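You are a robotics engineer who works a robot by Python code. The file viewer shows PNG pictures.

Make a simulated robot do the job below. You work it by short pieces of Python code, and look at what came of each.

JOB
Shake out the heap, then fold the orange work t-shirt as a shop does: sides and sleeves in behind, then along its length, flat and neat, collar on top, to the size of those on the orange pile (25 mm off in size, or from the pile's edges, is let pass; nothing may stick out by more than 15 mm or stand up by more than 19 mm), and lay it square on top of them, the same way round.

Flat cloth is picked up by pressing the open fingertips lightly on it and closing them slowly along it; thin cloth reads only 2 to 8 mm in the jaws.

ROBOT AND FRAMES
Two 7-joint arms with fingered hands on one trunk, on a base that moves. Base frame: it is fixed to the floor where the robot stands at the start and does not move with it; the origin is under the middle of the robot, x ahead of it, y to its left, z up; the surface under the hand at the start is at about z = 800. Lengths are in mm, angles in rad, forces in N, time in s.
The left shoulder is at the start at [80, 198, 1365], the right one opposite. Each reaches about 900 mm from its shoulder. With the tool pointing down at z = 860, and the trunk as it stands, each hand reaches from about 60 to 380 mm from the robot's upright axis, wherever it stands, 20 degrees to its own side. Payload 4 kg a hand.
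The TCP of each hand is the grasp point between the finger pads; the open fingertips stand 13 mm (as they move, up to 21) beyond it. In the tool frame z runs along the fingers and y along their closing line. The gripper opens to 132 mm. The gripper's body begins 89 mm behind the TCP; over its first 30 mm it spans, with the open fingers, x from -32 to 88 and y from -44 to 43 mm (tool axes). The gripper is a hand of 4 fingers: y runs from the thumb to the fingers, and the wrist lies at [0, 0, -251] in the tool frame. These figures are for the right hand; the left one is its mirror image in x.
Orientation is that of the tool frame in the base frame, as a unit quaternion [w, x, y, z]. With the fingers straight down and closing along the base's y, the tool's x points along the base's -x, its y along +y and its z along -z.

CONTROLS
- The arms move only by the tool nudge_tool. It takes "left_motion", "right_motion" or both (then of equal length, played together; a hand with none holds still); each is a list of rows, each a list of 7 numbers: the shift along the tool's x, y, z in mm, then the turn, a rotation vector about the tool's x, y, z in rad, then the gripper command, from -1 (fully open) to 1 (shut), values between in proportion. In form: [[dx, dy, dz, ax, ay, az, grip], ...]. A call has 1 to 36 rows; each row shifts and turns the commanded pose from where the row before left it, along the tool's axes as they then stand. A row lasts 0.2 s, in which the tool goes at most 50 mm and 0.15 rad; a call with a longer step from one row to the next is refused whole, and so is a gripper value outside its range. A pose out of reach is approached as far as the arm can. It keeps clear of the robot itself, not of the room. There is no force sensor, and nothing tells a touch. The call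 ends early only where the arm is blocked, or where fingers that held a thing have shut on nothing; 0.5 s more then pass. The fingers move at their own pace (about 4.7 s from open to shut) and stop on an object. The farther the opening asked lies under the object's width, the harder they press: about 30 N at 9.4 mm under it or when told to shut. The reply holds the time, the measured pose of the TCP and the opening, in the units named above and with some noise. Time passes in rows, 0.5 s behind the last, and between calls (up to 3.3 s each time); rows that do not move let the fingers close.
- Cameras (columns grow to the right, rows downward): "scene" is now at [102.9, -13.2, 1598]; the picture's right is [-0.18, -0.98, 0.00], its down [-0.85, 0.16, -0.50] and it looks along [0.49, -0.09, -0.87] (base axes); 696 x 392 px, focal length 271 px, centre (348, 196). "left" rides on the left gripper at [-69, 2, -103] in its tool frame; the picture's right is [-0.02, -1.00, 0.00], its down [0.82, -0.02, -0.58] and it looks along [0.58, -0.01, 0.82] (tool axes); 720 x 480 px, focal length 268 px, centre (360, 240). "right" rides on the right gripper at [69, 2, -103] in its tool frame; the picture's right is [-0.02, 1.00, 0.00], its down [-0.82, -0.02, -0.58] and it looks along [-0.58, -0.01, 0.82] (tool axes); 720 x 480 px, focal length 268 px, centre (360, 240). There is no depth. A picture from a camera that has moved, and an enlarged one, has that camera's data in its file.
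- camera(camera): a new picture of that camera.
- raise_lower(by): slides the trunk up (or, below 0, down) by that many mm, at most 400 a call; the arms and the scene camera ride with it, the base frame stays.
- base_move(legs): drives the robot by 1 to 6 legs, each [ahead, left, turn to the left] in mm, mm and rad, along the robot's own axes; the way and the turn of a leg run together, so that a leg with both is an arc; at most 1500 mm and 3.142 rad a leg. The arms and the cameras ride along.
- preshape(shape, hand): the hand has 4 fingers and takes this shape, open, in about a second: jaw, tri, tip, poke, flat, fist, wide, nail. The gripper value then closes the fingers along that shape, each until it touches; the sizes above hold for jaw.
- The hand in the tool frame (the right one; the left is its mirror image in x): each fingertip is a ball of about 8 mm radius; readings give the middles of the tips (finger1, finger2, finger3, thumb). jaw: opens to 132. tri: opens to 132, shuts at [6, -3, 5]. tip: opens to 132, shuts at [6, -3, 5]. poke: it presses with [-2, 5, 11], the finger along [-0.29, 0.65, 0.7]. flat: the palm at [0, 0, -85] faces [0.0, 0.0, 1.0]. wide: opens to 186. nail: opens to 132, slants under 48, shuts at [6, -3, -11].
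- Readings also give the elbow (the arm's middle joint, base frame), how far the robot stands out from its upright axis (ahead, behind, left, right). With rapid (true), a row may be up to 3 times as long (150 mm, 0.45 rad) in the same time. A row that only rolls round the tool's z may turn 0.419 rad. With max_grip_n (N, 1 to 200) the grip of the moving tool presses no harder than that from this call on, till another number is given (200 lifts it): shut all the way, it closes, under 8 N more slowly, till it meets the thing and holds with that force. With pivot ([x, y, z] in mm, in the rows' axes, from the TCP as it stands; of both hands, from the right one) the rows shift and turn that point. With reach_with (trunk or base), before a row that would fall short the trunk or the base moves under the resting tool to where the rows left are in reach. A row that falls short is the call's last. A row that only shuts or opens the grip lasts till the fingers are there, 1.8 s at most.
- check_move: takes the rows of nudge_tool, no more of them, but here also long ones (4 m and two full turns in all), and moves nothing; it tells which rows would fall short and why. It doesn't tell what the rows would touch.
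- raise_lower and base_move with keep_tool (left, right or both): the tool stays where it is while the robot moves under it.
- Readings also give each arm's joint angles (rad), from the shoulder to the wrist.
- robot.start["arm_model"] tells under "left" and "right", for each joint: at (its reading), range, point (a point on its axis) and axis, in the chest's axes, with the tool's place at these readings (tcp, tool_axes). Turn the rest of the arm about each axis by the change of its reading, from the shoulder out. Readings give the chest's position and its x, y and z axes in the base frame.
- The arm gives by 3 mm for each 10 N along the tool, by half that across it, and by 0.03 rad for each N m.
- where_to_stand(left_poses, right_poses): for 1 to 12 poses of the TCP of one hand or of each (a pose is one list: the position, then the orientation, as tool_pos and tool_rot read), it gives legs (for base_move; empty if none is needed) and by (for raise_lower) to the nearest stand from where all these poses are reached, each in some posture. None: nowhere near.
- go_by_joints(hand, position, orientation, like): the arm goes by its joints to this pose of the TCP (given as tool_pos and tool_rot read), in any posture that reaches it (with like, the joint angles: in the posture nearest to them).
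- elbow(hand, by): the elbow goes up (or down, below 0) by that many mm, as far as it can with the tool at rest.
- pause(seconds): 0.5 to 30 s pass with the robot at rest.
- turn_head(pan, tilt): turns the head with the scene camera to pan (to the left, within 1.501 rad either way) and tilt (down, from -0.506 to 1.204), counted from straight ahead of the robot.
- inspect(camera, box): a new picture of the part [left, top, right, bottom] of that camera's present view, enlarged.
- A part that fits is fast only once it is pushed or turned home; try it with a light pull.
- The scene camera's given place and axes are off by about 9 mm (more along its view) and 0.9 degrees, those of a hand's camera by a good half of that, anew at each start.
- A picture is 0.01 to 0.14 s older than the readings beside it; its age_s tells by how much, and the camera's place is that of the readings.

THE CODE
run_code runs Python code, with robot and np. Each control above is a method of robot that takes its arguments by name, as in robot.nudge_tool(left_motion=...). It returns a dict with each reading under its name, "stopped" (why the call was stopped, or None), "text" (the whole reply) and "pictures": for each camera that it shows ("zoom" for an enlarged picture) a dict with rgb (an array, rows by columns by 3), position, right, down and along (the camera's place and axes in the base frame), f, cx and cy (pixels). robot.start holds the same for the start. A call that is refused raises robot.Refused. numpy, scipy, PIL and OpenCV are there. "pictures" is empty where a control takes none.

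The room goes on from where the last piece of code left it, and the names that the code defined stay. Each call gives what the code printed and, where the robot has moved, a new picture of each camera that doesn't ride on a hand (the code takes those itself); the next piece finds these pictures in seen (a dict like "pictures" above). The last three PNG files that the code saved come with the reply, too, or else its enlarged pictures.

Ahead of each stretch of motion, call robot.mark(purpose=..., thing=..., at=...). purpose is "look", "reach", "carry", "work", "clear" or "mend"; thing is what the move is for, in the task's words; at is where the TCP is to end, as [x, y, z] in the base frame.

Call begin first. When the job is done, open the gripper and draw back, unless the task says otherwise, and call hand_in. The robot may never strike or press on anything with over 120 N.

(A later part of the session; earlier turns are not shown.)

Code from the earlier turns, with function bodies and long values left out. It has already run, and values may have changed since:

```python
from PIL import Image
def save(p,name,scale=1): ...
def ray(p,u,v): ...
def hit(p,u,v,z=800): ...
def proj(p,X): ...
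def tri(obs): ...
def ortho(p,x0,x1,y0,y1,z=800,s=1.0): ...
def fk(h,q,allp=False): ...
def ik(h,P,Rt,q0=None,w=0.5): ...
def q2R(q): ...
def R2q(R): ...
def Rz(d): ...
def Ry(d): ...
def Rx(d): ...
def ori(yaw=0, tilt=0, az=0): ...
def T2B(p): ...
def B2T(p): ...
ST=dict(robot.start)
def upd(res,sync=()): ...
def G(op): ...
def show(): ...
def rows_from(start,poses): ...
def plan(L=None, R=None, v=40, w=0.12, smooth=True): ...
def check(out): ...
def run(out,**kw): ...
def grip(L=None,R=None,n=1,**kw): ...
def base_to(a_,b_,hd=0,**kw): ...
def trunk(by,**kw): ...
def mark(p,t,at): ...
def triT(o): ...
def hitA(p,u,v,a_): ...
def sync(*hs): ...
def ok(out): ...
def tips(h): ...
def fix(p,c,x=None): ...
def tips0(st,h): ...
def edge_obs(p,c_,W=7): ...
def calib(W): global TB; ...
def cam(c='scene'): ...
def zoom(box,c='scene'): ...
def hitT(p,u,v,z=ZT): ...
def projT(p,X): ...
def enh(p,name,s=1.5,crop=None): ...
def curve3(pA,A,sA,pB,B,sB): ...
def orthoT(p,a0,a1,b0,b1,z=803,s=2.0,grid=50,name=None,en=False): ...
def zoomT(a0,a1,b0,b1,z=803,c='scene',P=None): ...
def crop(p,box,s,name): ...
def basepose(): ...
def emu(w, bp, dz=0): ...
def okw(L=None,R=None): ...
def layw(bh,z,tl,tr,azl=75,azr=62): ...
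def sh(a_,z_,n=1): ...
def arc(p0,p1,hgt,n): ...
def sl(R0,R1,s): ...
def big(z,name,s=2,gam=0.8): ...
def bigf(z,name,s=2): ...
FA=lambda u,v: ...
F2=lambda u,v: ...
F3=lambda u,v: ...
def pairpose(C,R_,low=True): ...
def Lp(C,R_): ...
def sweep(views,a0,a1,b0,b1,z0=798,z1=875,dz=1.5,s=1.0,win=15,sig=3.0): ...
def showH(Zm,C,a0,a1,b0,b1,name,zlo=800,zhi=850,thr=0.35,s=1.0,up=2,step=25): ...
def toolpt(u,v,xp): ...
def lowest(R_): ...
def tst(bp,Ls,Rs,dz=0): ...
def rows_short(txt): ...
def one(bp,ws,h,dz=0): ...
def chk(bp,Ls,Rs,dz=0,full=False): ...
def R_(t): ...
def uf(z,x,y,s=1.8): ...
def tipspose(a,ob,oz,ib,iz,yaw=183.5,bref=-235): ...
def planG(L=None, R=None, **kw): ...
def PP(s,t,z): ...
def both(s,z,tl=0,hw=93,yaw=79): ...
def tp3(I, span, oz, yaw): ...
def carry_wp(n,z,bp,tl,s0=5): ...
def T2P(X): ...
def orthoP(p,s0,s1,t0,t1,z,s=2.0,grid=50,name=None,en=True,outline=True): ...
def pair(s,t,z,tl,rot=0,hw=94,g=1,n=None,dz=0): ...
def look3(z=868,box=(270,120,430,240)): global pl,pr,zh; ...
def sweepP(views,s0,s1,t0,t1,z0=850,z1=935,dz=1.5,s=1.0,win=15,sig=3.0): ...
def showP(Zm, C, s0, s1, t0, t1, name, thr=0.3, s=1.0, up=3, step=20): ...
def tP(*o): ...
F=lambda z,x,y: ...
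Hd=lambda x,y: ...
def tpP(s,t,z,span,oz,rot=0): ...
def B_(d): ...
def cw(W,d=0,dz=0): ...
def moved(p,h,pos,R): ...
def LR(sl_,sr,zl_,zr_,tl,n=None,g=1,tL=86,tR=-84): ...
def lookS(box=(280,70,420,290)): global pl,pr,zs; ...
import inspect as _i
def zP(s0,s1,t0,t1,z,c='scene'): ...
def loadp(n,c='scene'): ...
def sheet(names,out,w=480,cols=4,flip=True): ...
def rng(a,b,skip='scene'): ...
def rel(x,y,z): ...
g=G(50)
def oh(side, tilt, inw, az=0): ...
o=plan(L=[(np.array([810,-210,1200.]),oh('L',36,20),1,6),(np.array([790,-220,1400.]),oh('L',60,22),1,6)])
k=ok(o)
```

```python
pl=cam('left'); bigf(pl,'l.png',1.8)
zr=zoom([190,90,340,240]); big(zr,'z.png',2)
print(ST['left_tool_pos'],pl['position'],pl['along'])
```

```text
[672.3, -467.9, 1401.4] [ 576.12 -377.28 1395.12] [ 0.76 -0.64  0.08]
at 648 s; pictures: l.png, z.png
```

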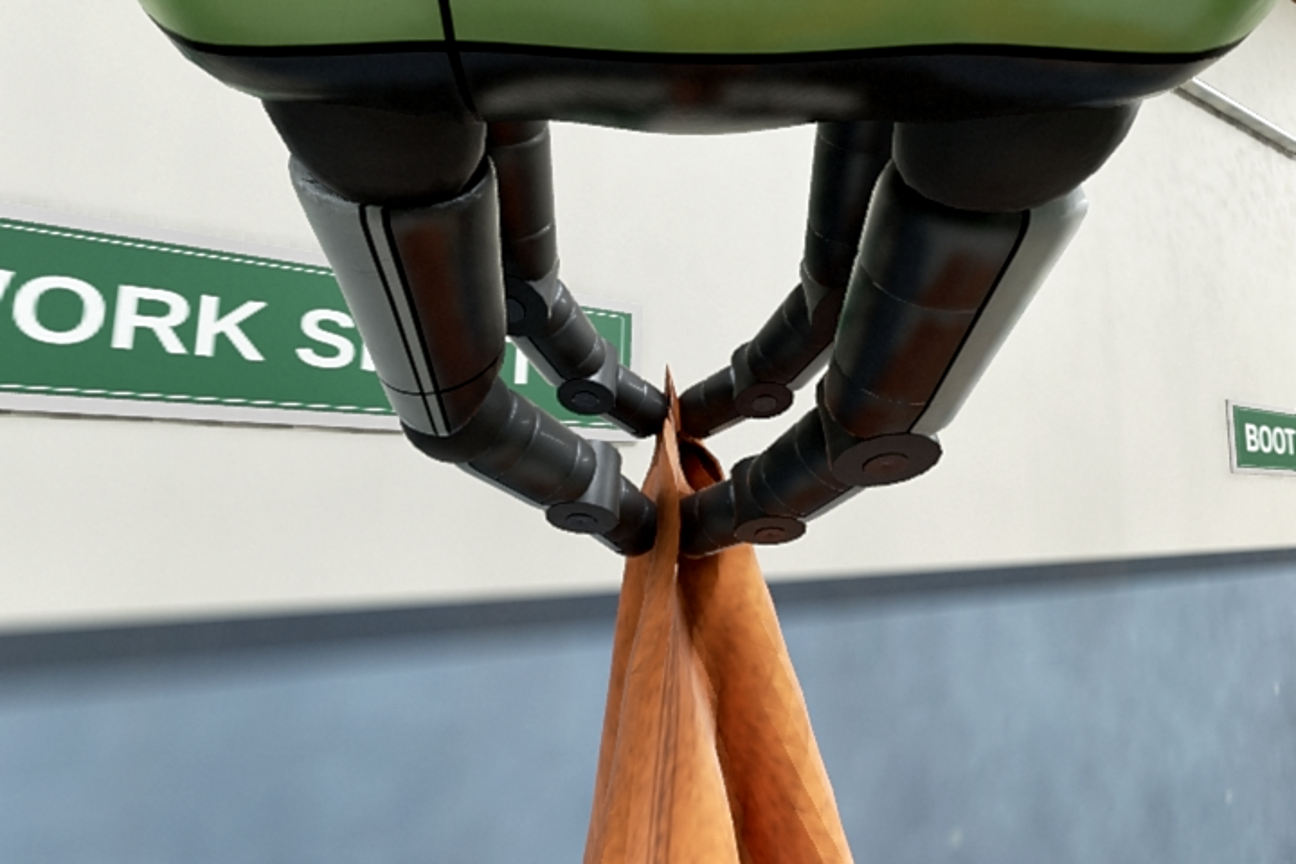

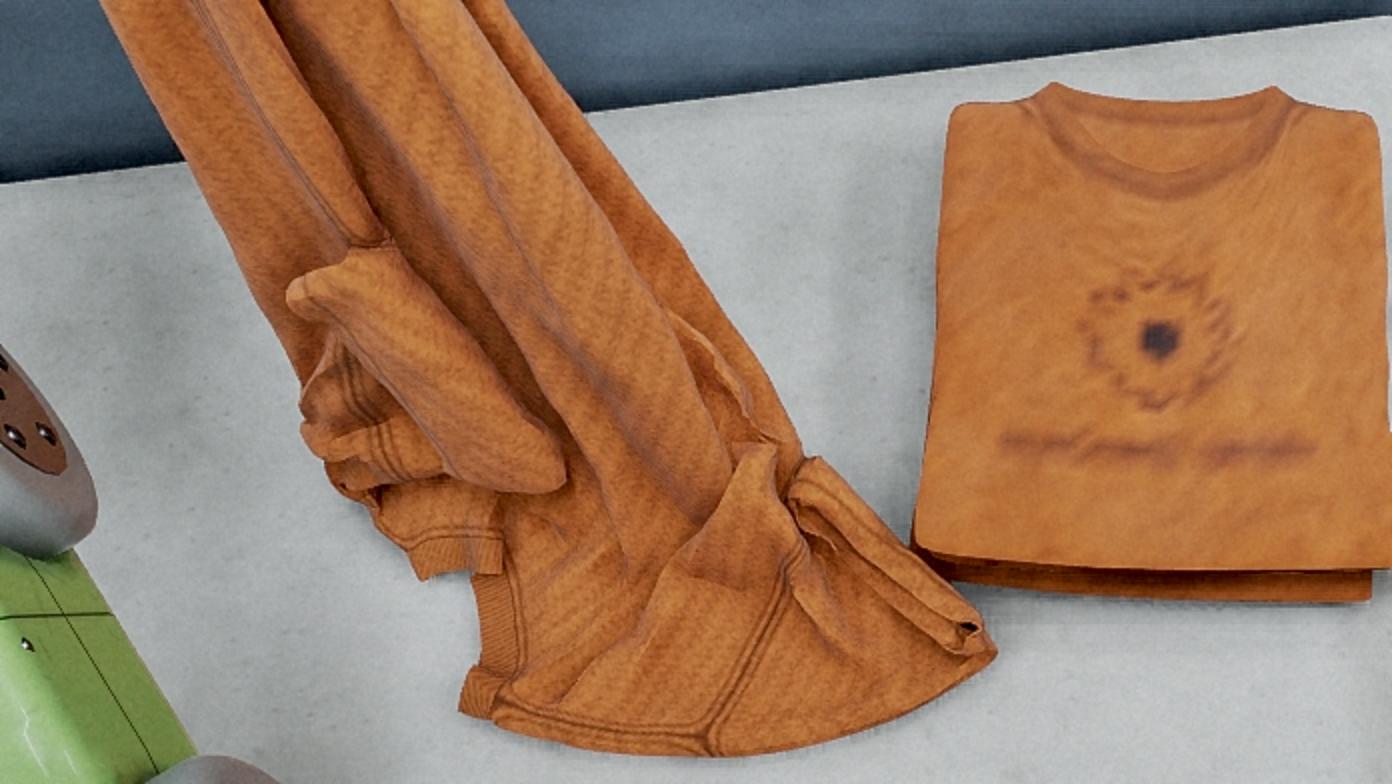

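```python
Ls=[(np.array([790,-220,1400.]),oh('L',60,22)),(np.array([700,-100,1300.]),oh('L',50,25)),(np.array([600,30,1150.]),oh('L',35,25)),(np.array([520,150,980.]),oh('L',15,20))]
for bp in ((190,-110,0),(150,-150,0),(150,-200,0),(120,-150,0)):
    print(bp,chk(bp,Ls,None))
```

```text
(190, -110, 0) L[4|the arm would meet the robot|177,0.28] 
(150, -150, 0) ok
(150, -200, 0) ok
(120, -150, 0) ok
at 648 s; pictures: scene
```

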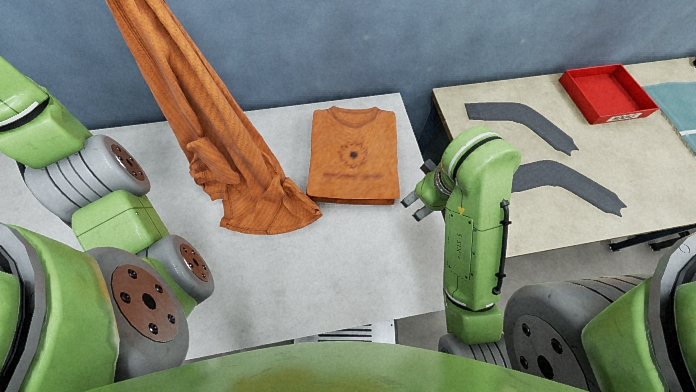

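```python
mark('mend','orange work t-shirt: stand before the free table',[790,-220,1400])
r=base_to(160,-140,0,keep_tool='left'); show()
zr=zoom([250,0,550,300]); big(zr,'z.png',2)
pr=cam('right'); bigf(pr,'r.png',1.8)
```

```text
t 655.5 stopped None base T [ 159.24 -146.51] hdg 0.0 chest z 1332.0
left T [ 790.31 -222.93 1401.5 ] cmd [ 790.31 -222.93 1401.5 ] z [ 0.8  -0.33 -0.5 ] y [-0.38 -0.93 -0.  ] open 0.0 q [-0.513, 0.712, 0.88, 1.265, 2.204, 2.272, 0.78] elb [ 481.08  -81.19 1245.  ]
right T [ 523.65 -317.11 1010.2 ] cmd [ 523.65 -317.11 1010.2 ] z [ 0.26  0.   -0.97] y [-0.63  0.76 -0.17] open 50.0 q [-0.108, -0.862, 1.223, 1.934, 1.906, 2.761, -0.253] elb [ 205.37 -343.35 1079.  ]
at 657 s; pictures: scene, z.png, r.png
```

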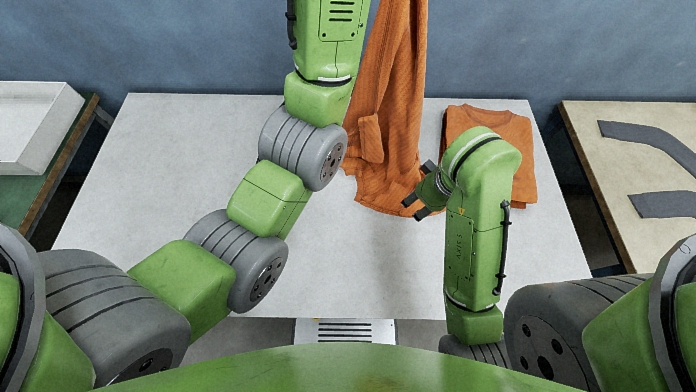

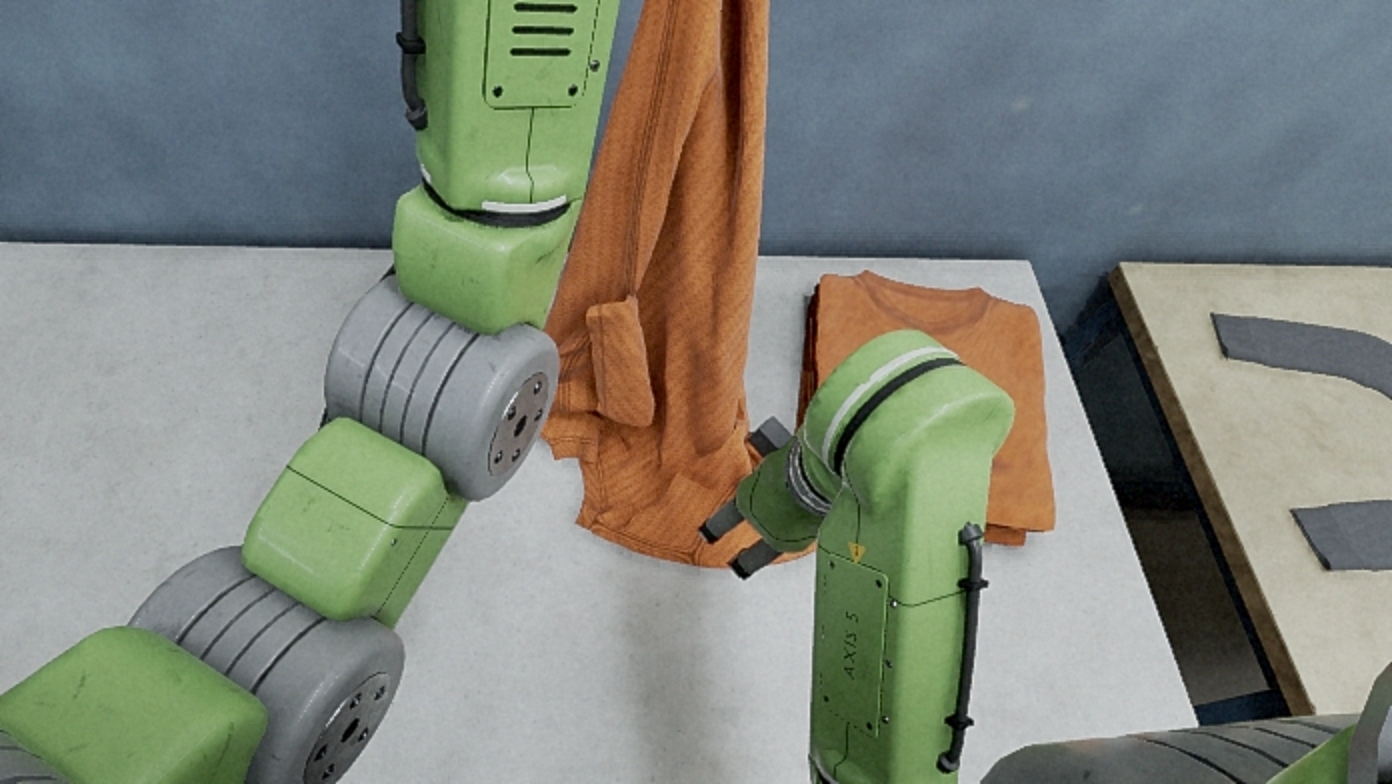

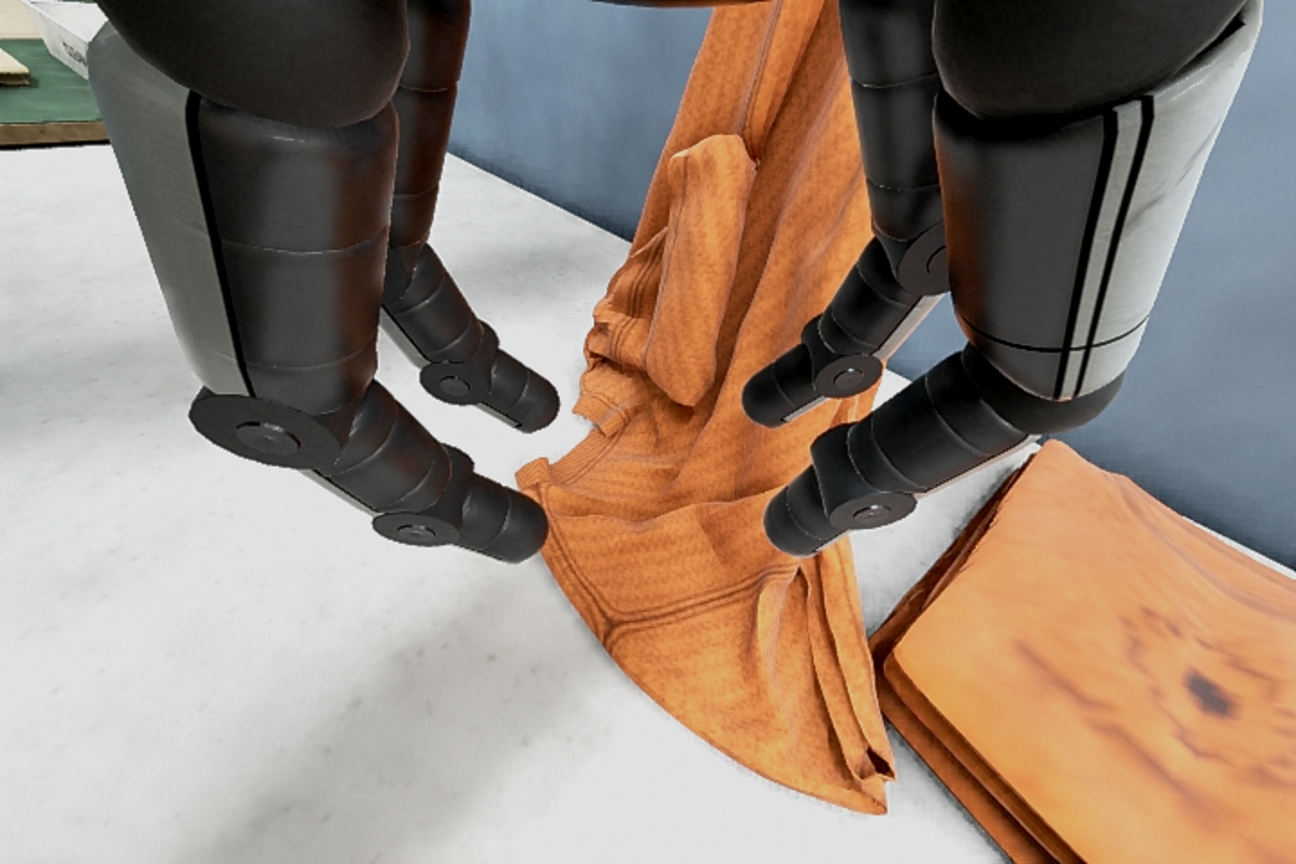

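```python
o=plan(L=[(np.array([670,-170,1300.]),oh('L',50,25),1,5),(np.array([570,-20,1140.]),oh('L',35,25),1,7),(np.array([545,170,970.]),oh('L',15,20),1,8)],
       R=[(np.array([525,-350,1010.]),ori(20,15,0),g,5),(np.array([540,-380,1010.]),ori(5,15,0),g,7),(np.array([570,-390,1010.]),ori(-5,15,0),g,8)])
k=ok(o); print(k)
if k[0]:
    mark('mend','orange work t-shirt: trail the hem out on the table',[545,170,970])
    run(o); show()
    zr=zoomT(400,1000,-450,250,820); big(zr,'z.png',2)
    pr=cam('right'); bigf(pr,'r.png',1.8)
```

```text
(False, "left hand would fall short: row 15, 16, 17, 18, 19, 20 (row 15: the arm would meet the robot's body; short by 32.0 mm and 0.052 rad; another posture o | right hand would fall short: row 10, 11, 12 (row 10: the arm would meet the robot's body; short by 5.0 mm and 0.035 rad; another posture of the arm re")
at 657 s; pictures: scene
```

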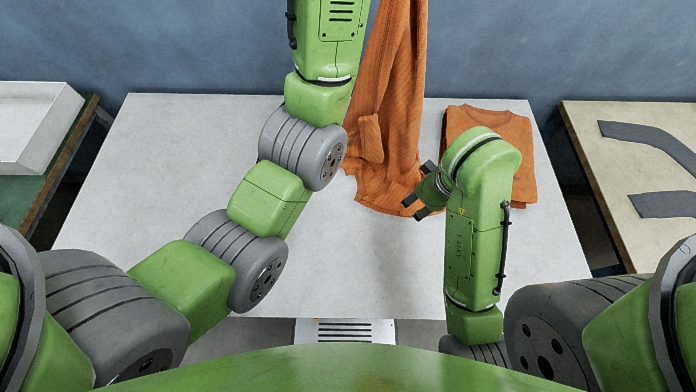

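```python
for az in (-40,-60,-80):
  for tl in (15,30):
    for aa in (545,600):
        o=plan(L=[(np.array([670,-170,1300.]),oh('L',50,30),1,5),(np.array([aa+30,-20,1140.]),ori(150,35,az),1,7),(np.array([aa,170,970.]),ori(160,tl,az),1,8)])
        k=ok(o); print(az,tl,aa,k[0],k[1][27:140])
```

```text
-40 15 545 False  row 13, 14, 15, 16, 17, 18, 19, 20 (row 13: the arm would meet the robot's body; short by 16.0 mm and 0.017 rad;
-40 15 600 True 
-40 30 545 False  row 13, 14, 15, 16, 17, 18, 19, 20 (row 13: the arm would meet the robot's body; short by 20.0 mm and 0.017 rad;
-40 30 600 True 
-60 15 545 False  row 12, 13, 14, 15, 16, 17, 18, 19, 20 (row 12: joint 3, 6 at its end (1 is at the shoulder); short by 33.0 mm a
-60 15 600 True 
-60 30 545 False  row 12, 13, 14, 15, 16, 17, 18, 19, 20 (row 12: joint 3, 6 at its end (1 is at the shoulder); short by 33.0 mm a
-60 30 600 True 
-80 15 545 False  row 9, 10, 11, 12 (row 9: joint 3, 6 at its end (1 is at the shoulder); short by 18.0 mm and 0.052 rad; another 
-80 15 600 False  row 10, 11, 12 (row 10: joint 3, 6 at its end (1 is at the shoulder); short by 10.0 mm and 0.035 rad; another po
-80 30 545 False  row 9, 10, 11, 12 (row 9: joint 3, 6 at its end (1 is at the shoulder); short by 18.0 mm and 0.052 rad; another 
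-80 30 600 False  row 10, 11, 12 (row 10: joint 3, 6 at its end (1 is at the shoulder); short by 10.0 mm and 0.035 rad; another po
at 657 s; pictures: scene
```

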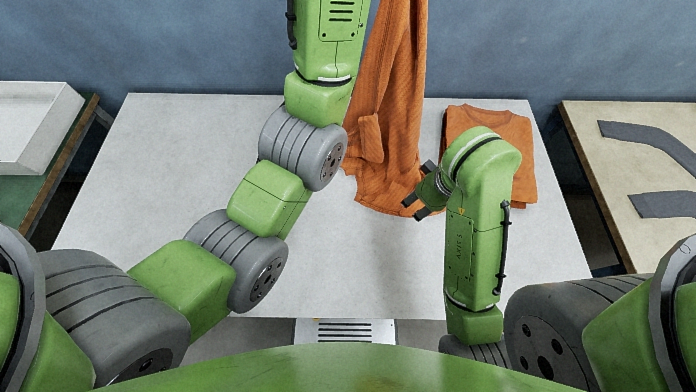

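```python
o=plan(L=[(np.array([670,-170,1300.]),oh('L',50,30),1,5),(np.array([630,-20,1140.]),ori(150,35,-50),1,7),(np.array([600,190,970.]),ori(160,25,-60),1,8)])
k=ok(o); print(k)
if k[0]:
    mark('mend','orange work t-shirt: trail the hem out on the table',[600,190,970])
    run(o); show()
    zr=zoomT(400,1000,-450,250,820); big(zr,'z.png',2)
    pr=cam('right'); bigf(pr,'r.png',1.8)
```

```text
(True, '')
t 661.7 stopped None base T [ 159.24 -146.51] hdg 0.0 chest z 1334.3
left T [600.97 192.18 968.7 ] cmd [600. 190. 970.] z [ 0.21 -0.37 -0.9 ] y [-0.37 -0.89  0.28] open 0.0 q [0.641, -0.377, 1.262, 1.126, 2.475, 2.707, -0.361] elb [ 312.3   109.67 1100.  ]
right T [ 524.19 -315.33 1010.3 ] cmd [ 523.65 -317.11 1010.2 ] z [ 0.26 -0.   -0.97] y [-0.63  0.76 -0.17] open 50.0 q [-0.108, -0.846, 1.203, 1.939, 1.904, 2.763, -0.255] elb [ 206.64 -343.96 1078.  ]
at 663 s; pictures: scene, z.png, r.png
```

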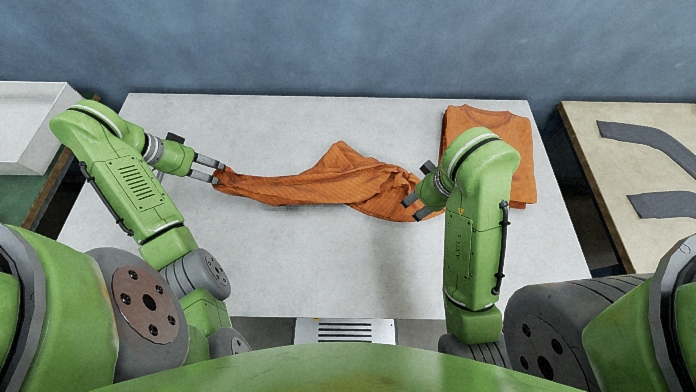

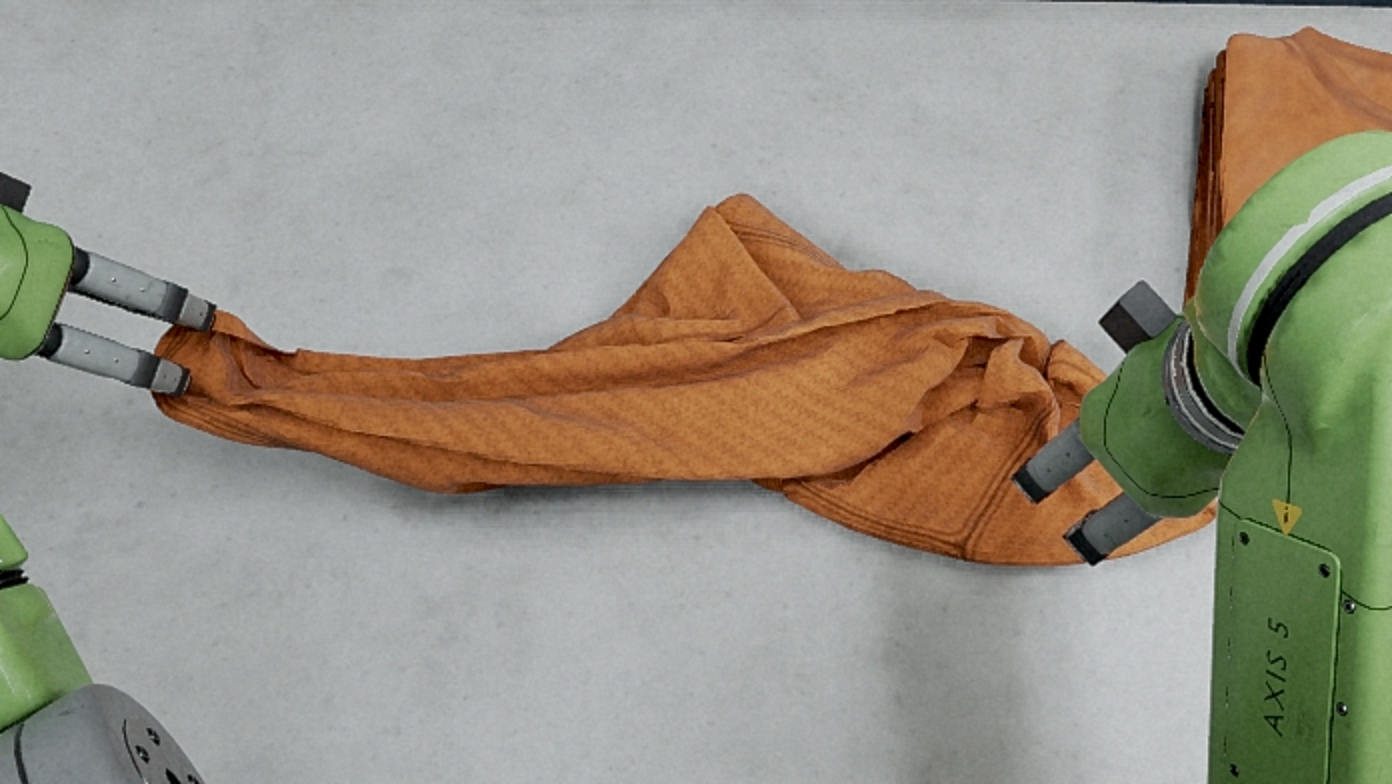

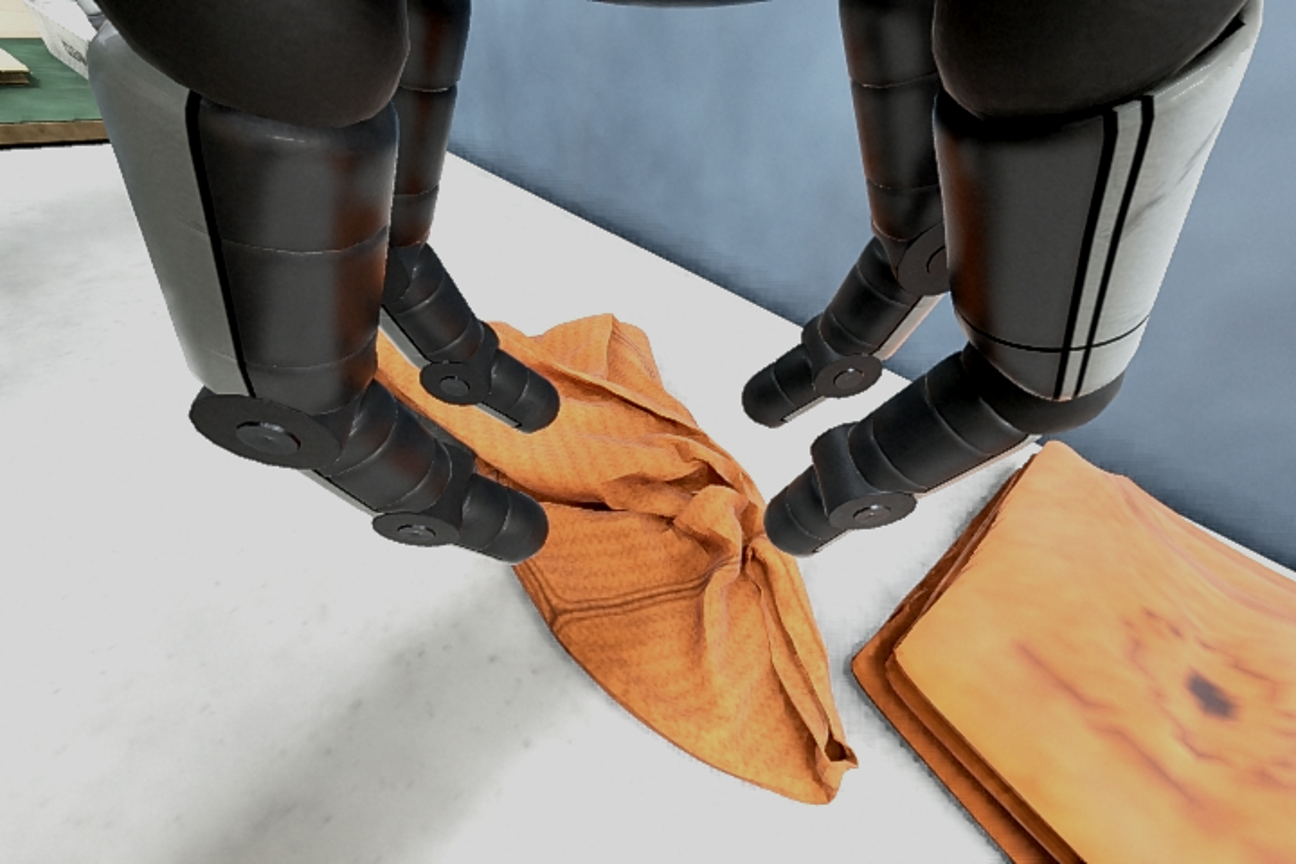

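```python
zr=zoomT(660,860,-280,-10,815); big(zr,'z.png',2)
orthoT(zr,660,860,-280,-10,815,4,name='o.png',en=True)
zz=zoom([350,245,450,320],'right'); bigf(zz,'r.png',1.6)
```

```text
at 666 s; pictures: z.png, o.png, r.png
```

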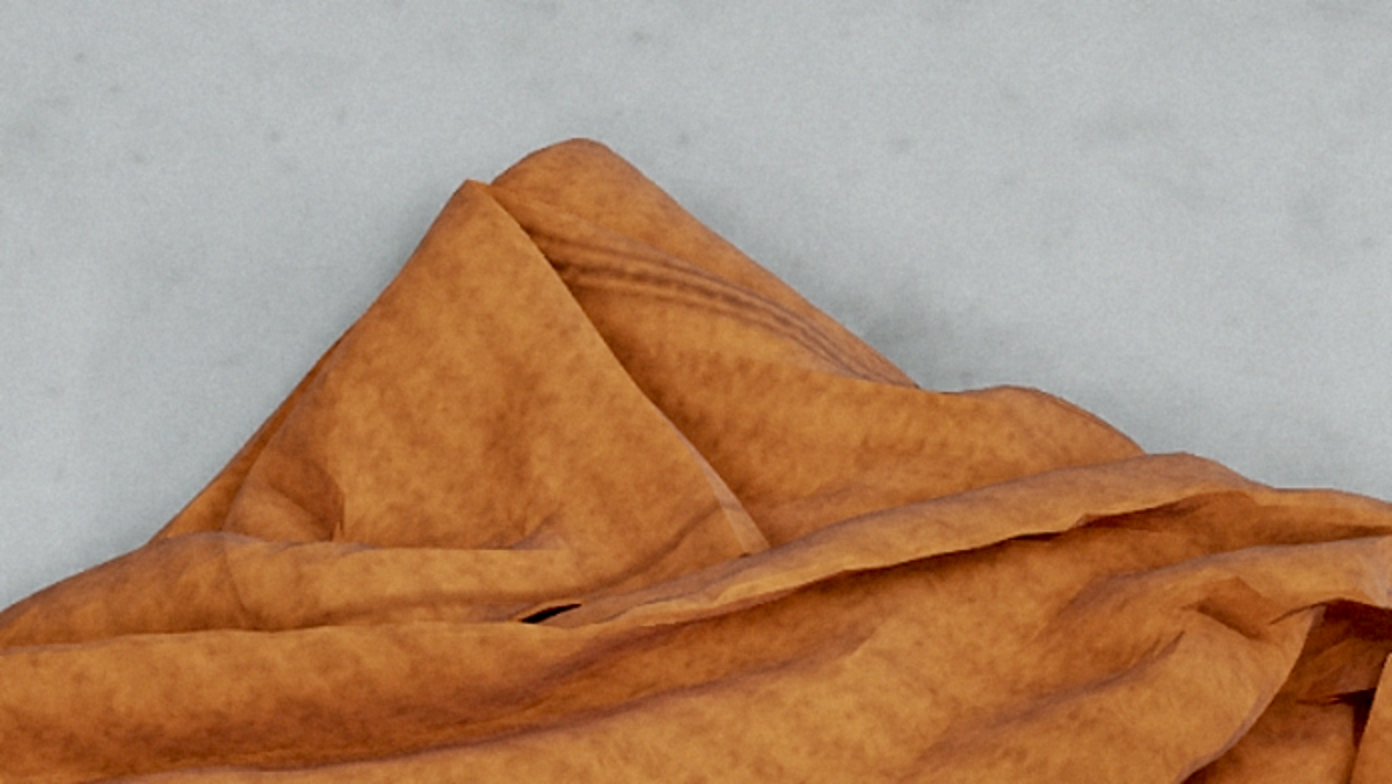

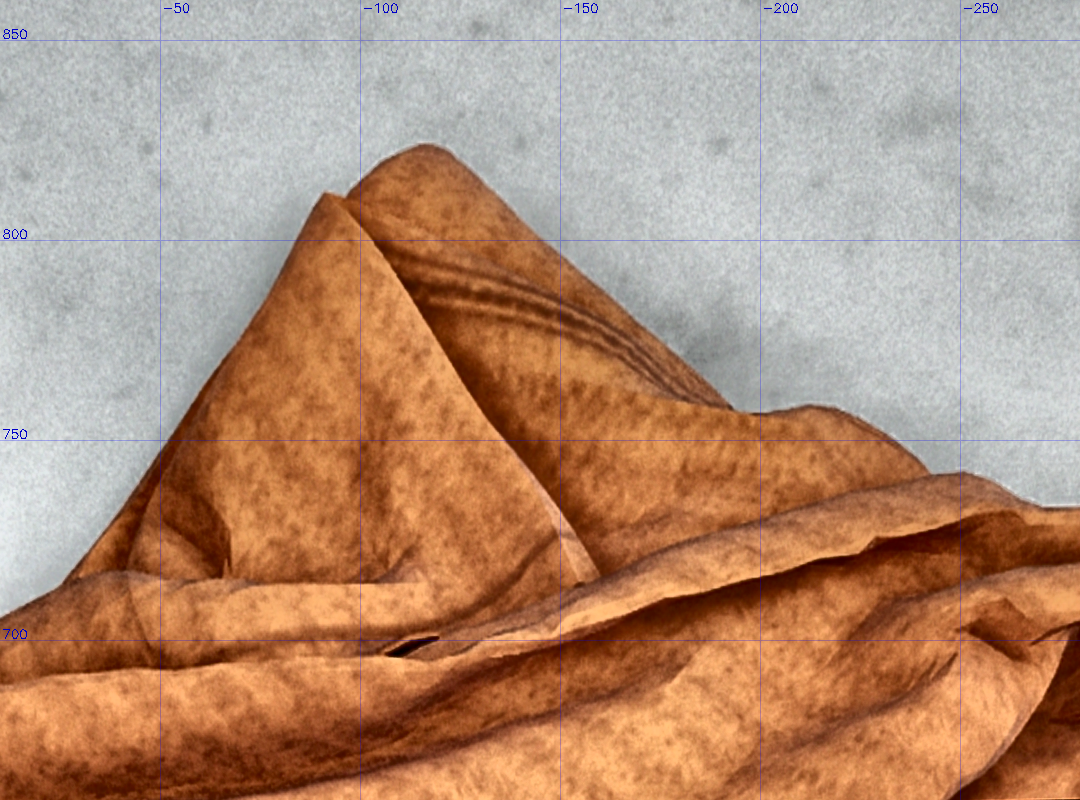

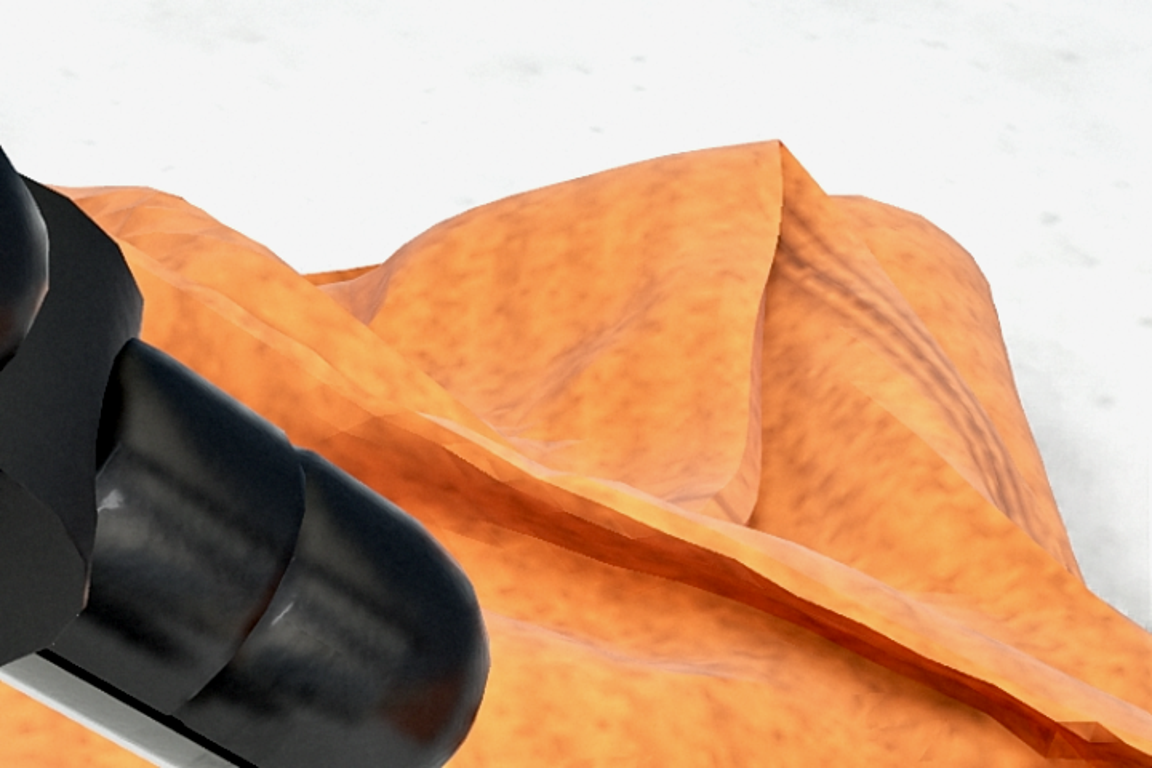

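```python
for yw in (190,200,212):
    o=plan(R=[(np.array([640,-230,990.]),ori(100,10,0),g),(np.array([742,-143,900.]),ori(yw,0,0),g),(np.array([742,-143,835.]),ori(yw,0,0),g)],w=0.14); print(yw,len(o['right']),ok(o))
print(triT([(zr,470/2,181/2),uf(zz,780,141,1.6)]))
print(triT([(zr,762/2,545/2),uf(zz,752,522,1.6)]))
```

```text
190 22 (True, '')
200 23 (True, '')
212 24 (True, '')
(array([784.46, -94.74, 852.69]), array([1., 1.]))
(array([ 700.85, -159.64,  848.21]), array([4.7, 4.7]))
at 666 s; pictures: scene
```

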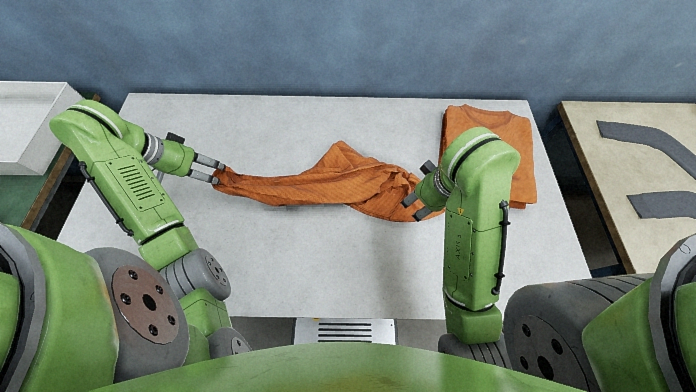

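```python
g=G(46)
o=plan(R=[(np.array([630,-235,985.]),ori(110,8,0),g),(np.array([722,-148,925.]),ori(205,0,0),g)],w=0.14); k=ok(o); print(k,len(o['right']))
zr0=zr; zz0=zz
if k[0]:
    mark('mend','orange work t-shirt: right hem corner',[722,-148,925])
    run(o); show()
    pr=cam('right'); bigf(pr,'r.png',1.8)
    zz=zoom([250,60,470,210],'right'); bigf(zz,'zr.png',1.8)
```

```text
(True, '') 21
t 670.4 stopped None base T [ 159.24 -146.51] hdg 0.0 chest z 1334.3
left T [600.51 191.38 969.2 ] cmd [600. 190. 970.] z [ 0.21 -0.37 -0.91] y [-0.37 -0.89  0.27] open 0.0 q [0.641, -0.387, 1.267, 1.133, 2.473, 2.709, -0.361] elb [ 311.69  108.4  1100.  ]
right T [ 721.81 -145.88  925.2 ] cmd [ 722. -148.  925.] z [ 0. -0. -1.] y [ 0.43 -0.9   0.  ] open 46.9 q [-0.384, 0.232, 1.058, 0.461, 2.377, 2.175, -2.389] elb [ 433.98 -260.95 1159.  ]
at 671 s; pictures: scene, r.png, zr.png
```

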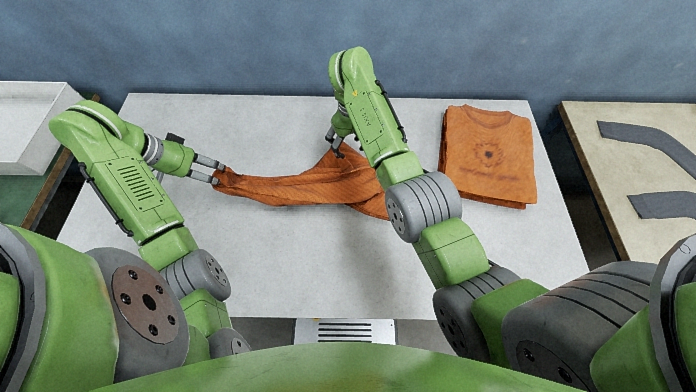

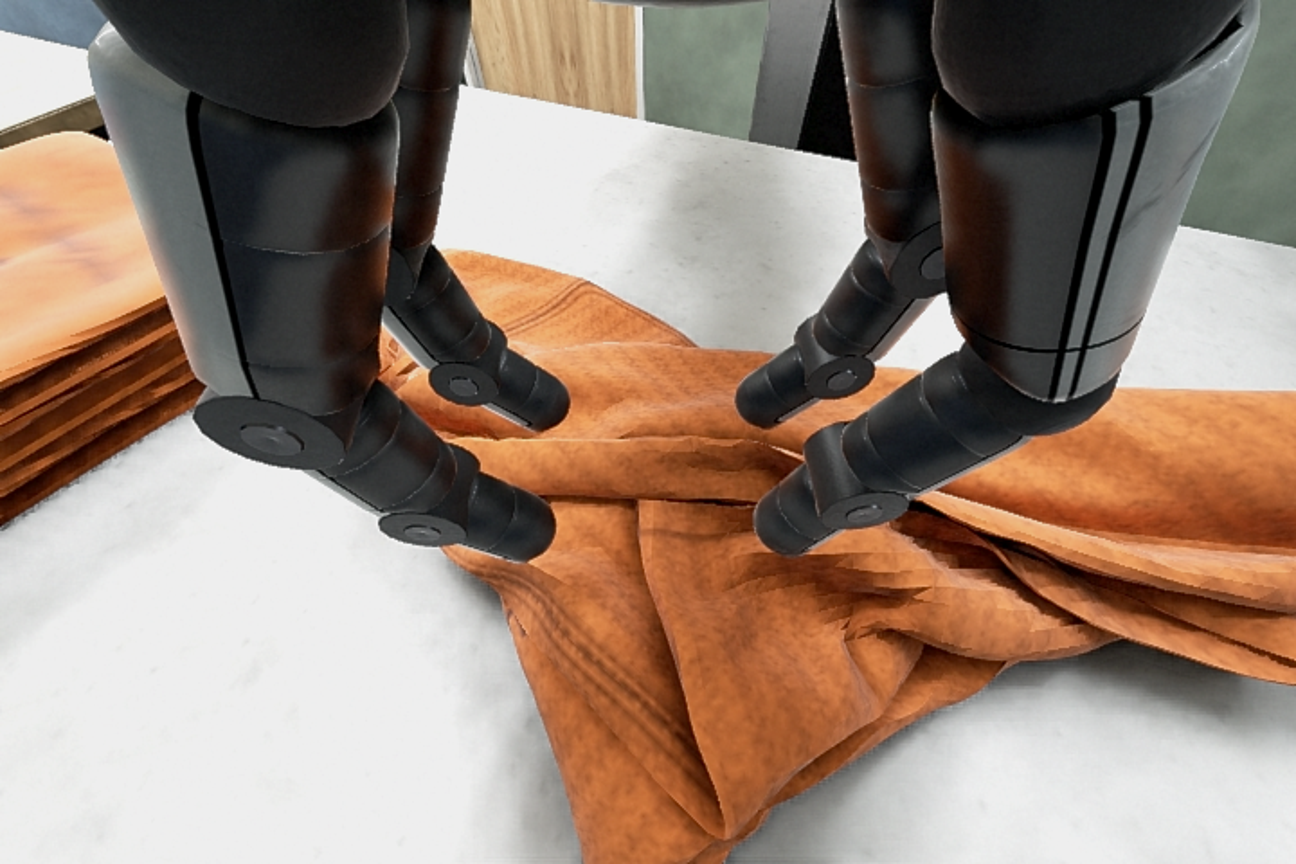

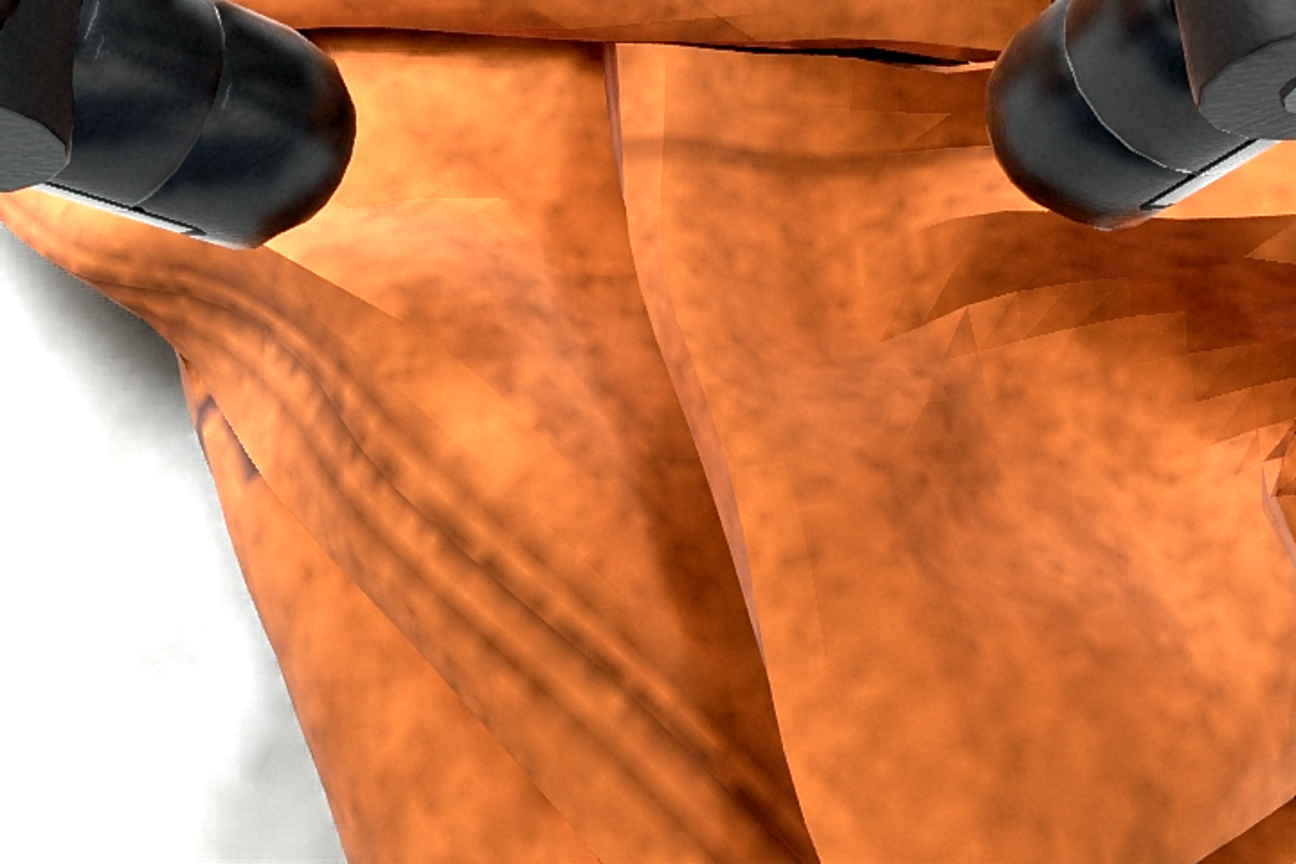

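```python
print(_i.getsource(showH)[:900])
c0=T2P(np.array([735,-140,0.]))[:2]; print(c0)
s0,s1,t0,t1=int(c0[0]-70),int(c0[0]+80),int(c0[1]-80),int(c0[1]+80)
Zm,C=sweepP([pr,zr0,zz0],s0,s1,t0,t1,802,890,1.0,win=13)
showH(Zm,C,s0,s1,t0,t1,'o.png',800,880,0.3,1.0,6,10)
Image.fromarray(orthoP(pr,s0,s1,t0,t1,830,6.0)).save('a.png')
```

```text
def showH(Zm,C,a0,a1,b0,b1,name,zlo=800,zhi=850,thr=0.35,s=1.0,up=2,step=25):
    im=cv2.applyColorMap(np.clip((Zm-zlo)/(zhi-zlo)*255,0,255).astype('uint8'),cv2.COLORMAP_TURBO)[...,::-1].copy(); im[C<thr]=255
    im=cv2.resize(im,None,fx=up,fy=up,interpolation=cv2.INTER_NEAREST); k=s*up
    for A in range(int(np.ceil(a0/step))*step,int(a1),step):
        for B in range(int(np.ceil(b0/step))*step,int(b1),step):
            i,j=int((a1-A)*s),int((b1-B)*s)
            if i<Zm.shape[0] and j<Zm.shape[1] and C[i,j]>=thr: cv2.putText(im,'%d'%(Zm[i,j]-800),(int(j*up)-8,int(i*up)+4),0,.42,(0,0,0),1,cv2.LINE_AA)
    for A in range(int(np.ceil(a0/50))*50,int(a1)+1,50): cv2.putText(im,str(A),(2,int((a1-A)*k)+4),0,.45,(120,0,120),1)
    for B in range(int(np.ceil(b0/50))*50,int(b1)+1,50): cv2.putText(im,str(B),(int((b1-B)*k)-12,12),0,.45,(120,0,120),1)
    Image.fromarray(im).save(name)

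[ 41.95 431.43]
at 671 s; pictures: o.png, a.png
```

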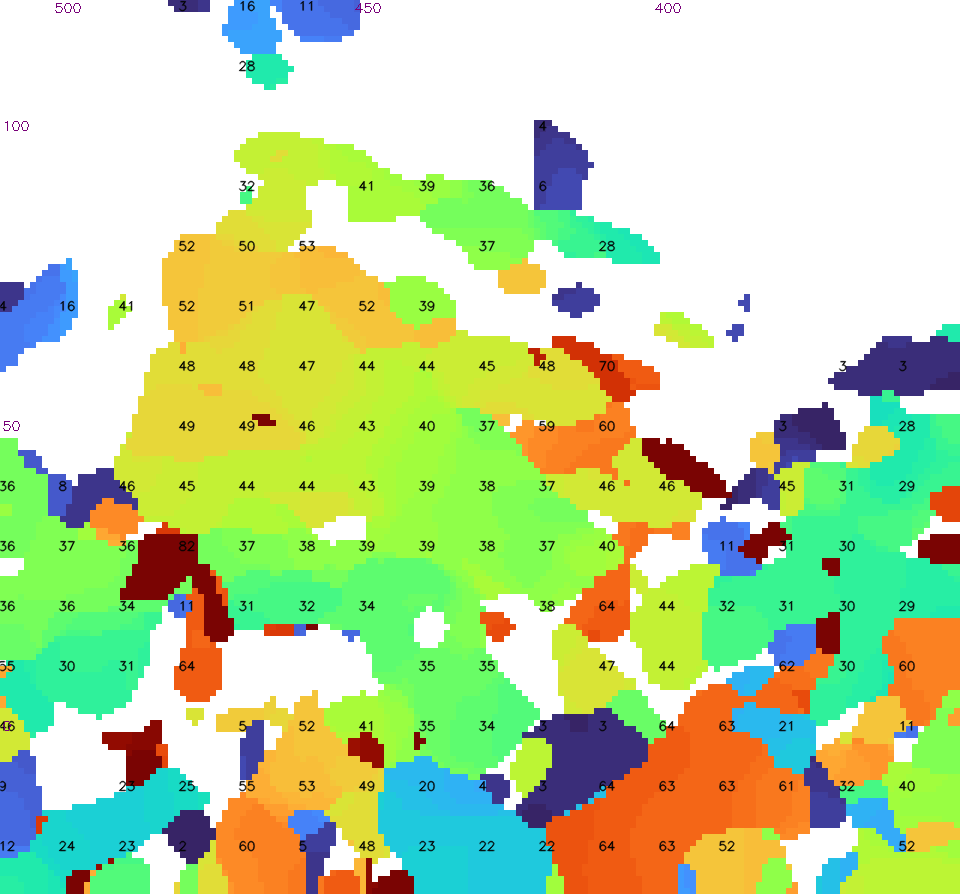

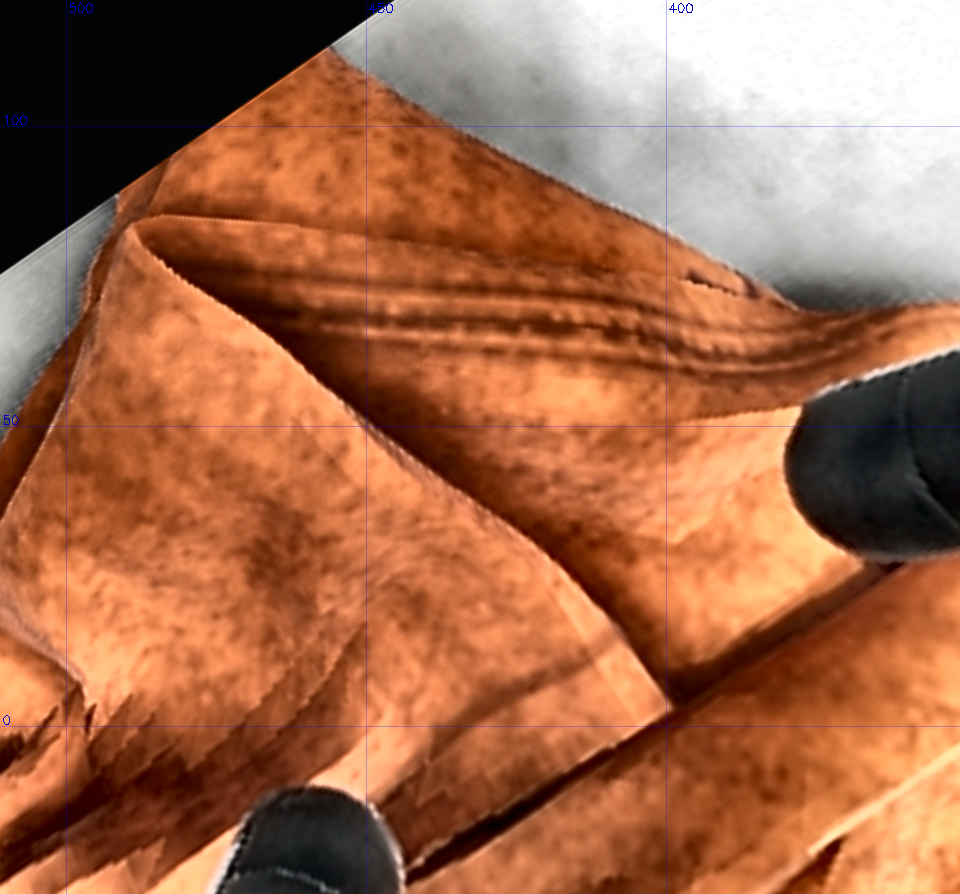

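```python
w=PP(31,427,842); R0=ori(212,0,0); g=G(42)
o=plan(R=[(w+[0,0,30],R0,g,2),(w,R0,g,3)],smooth=False); k=ok(o); print(k)
mark('mend','orange work t-shirt: pinch the right hem corner',w)
run(o); show()
pr=cam('right'); bigf(pr,'r.png',1.8)
zz=zoom([240,130,480,290],'right'); bigf(zz,'zr.png',1.8)
```

```text
(True, '')
t 672.0 stopped None base T [ 159.24 -146.51] hdg 0.0 chest z 1334.3
left T [601.04 191.68 968.9 ] cmd [600. 190. 970.] z [ 0.21 -0.37 -0.91] y [-0.37 -0.89  0.27] open 0.0 q [0.641, -0.386, 1.267, 1.133, 2.473, 2.709, -0.361] elb [ 311.69  108.4  1100.  ]
right T [ 723.21 -140.51  841.4 ] cmd [ 723.41 -142.26  842.  ] z [-0.   -0.01 -1.  ] y [ 0.53 -0.85  0.  ] open 41.6 q [-0.393, 0.298, 0.829, 0.428, 2.529, 1.895, -2.34] elb [ 439.92 -256.74 1135.  ]
at 673 s; pictures: scene, r.png, zr.png
```

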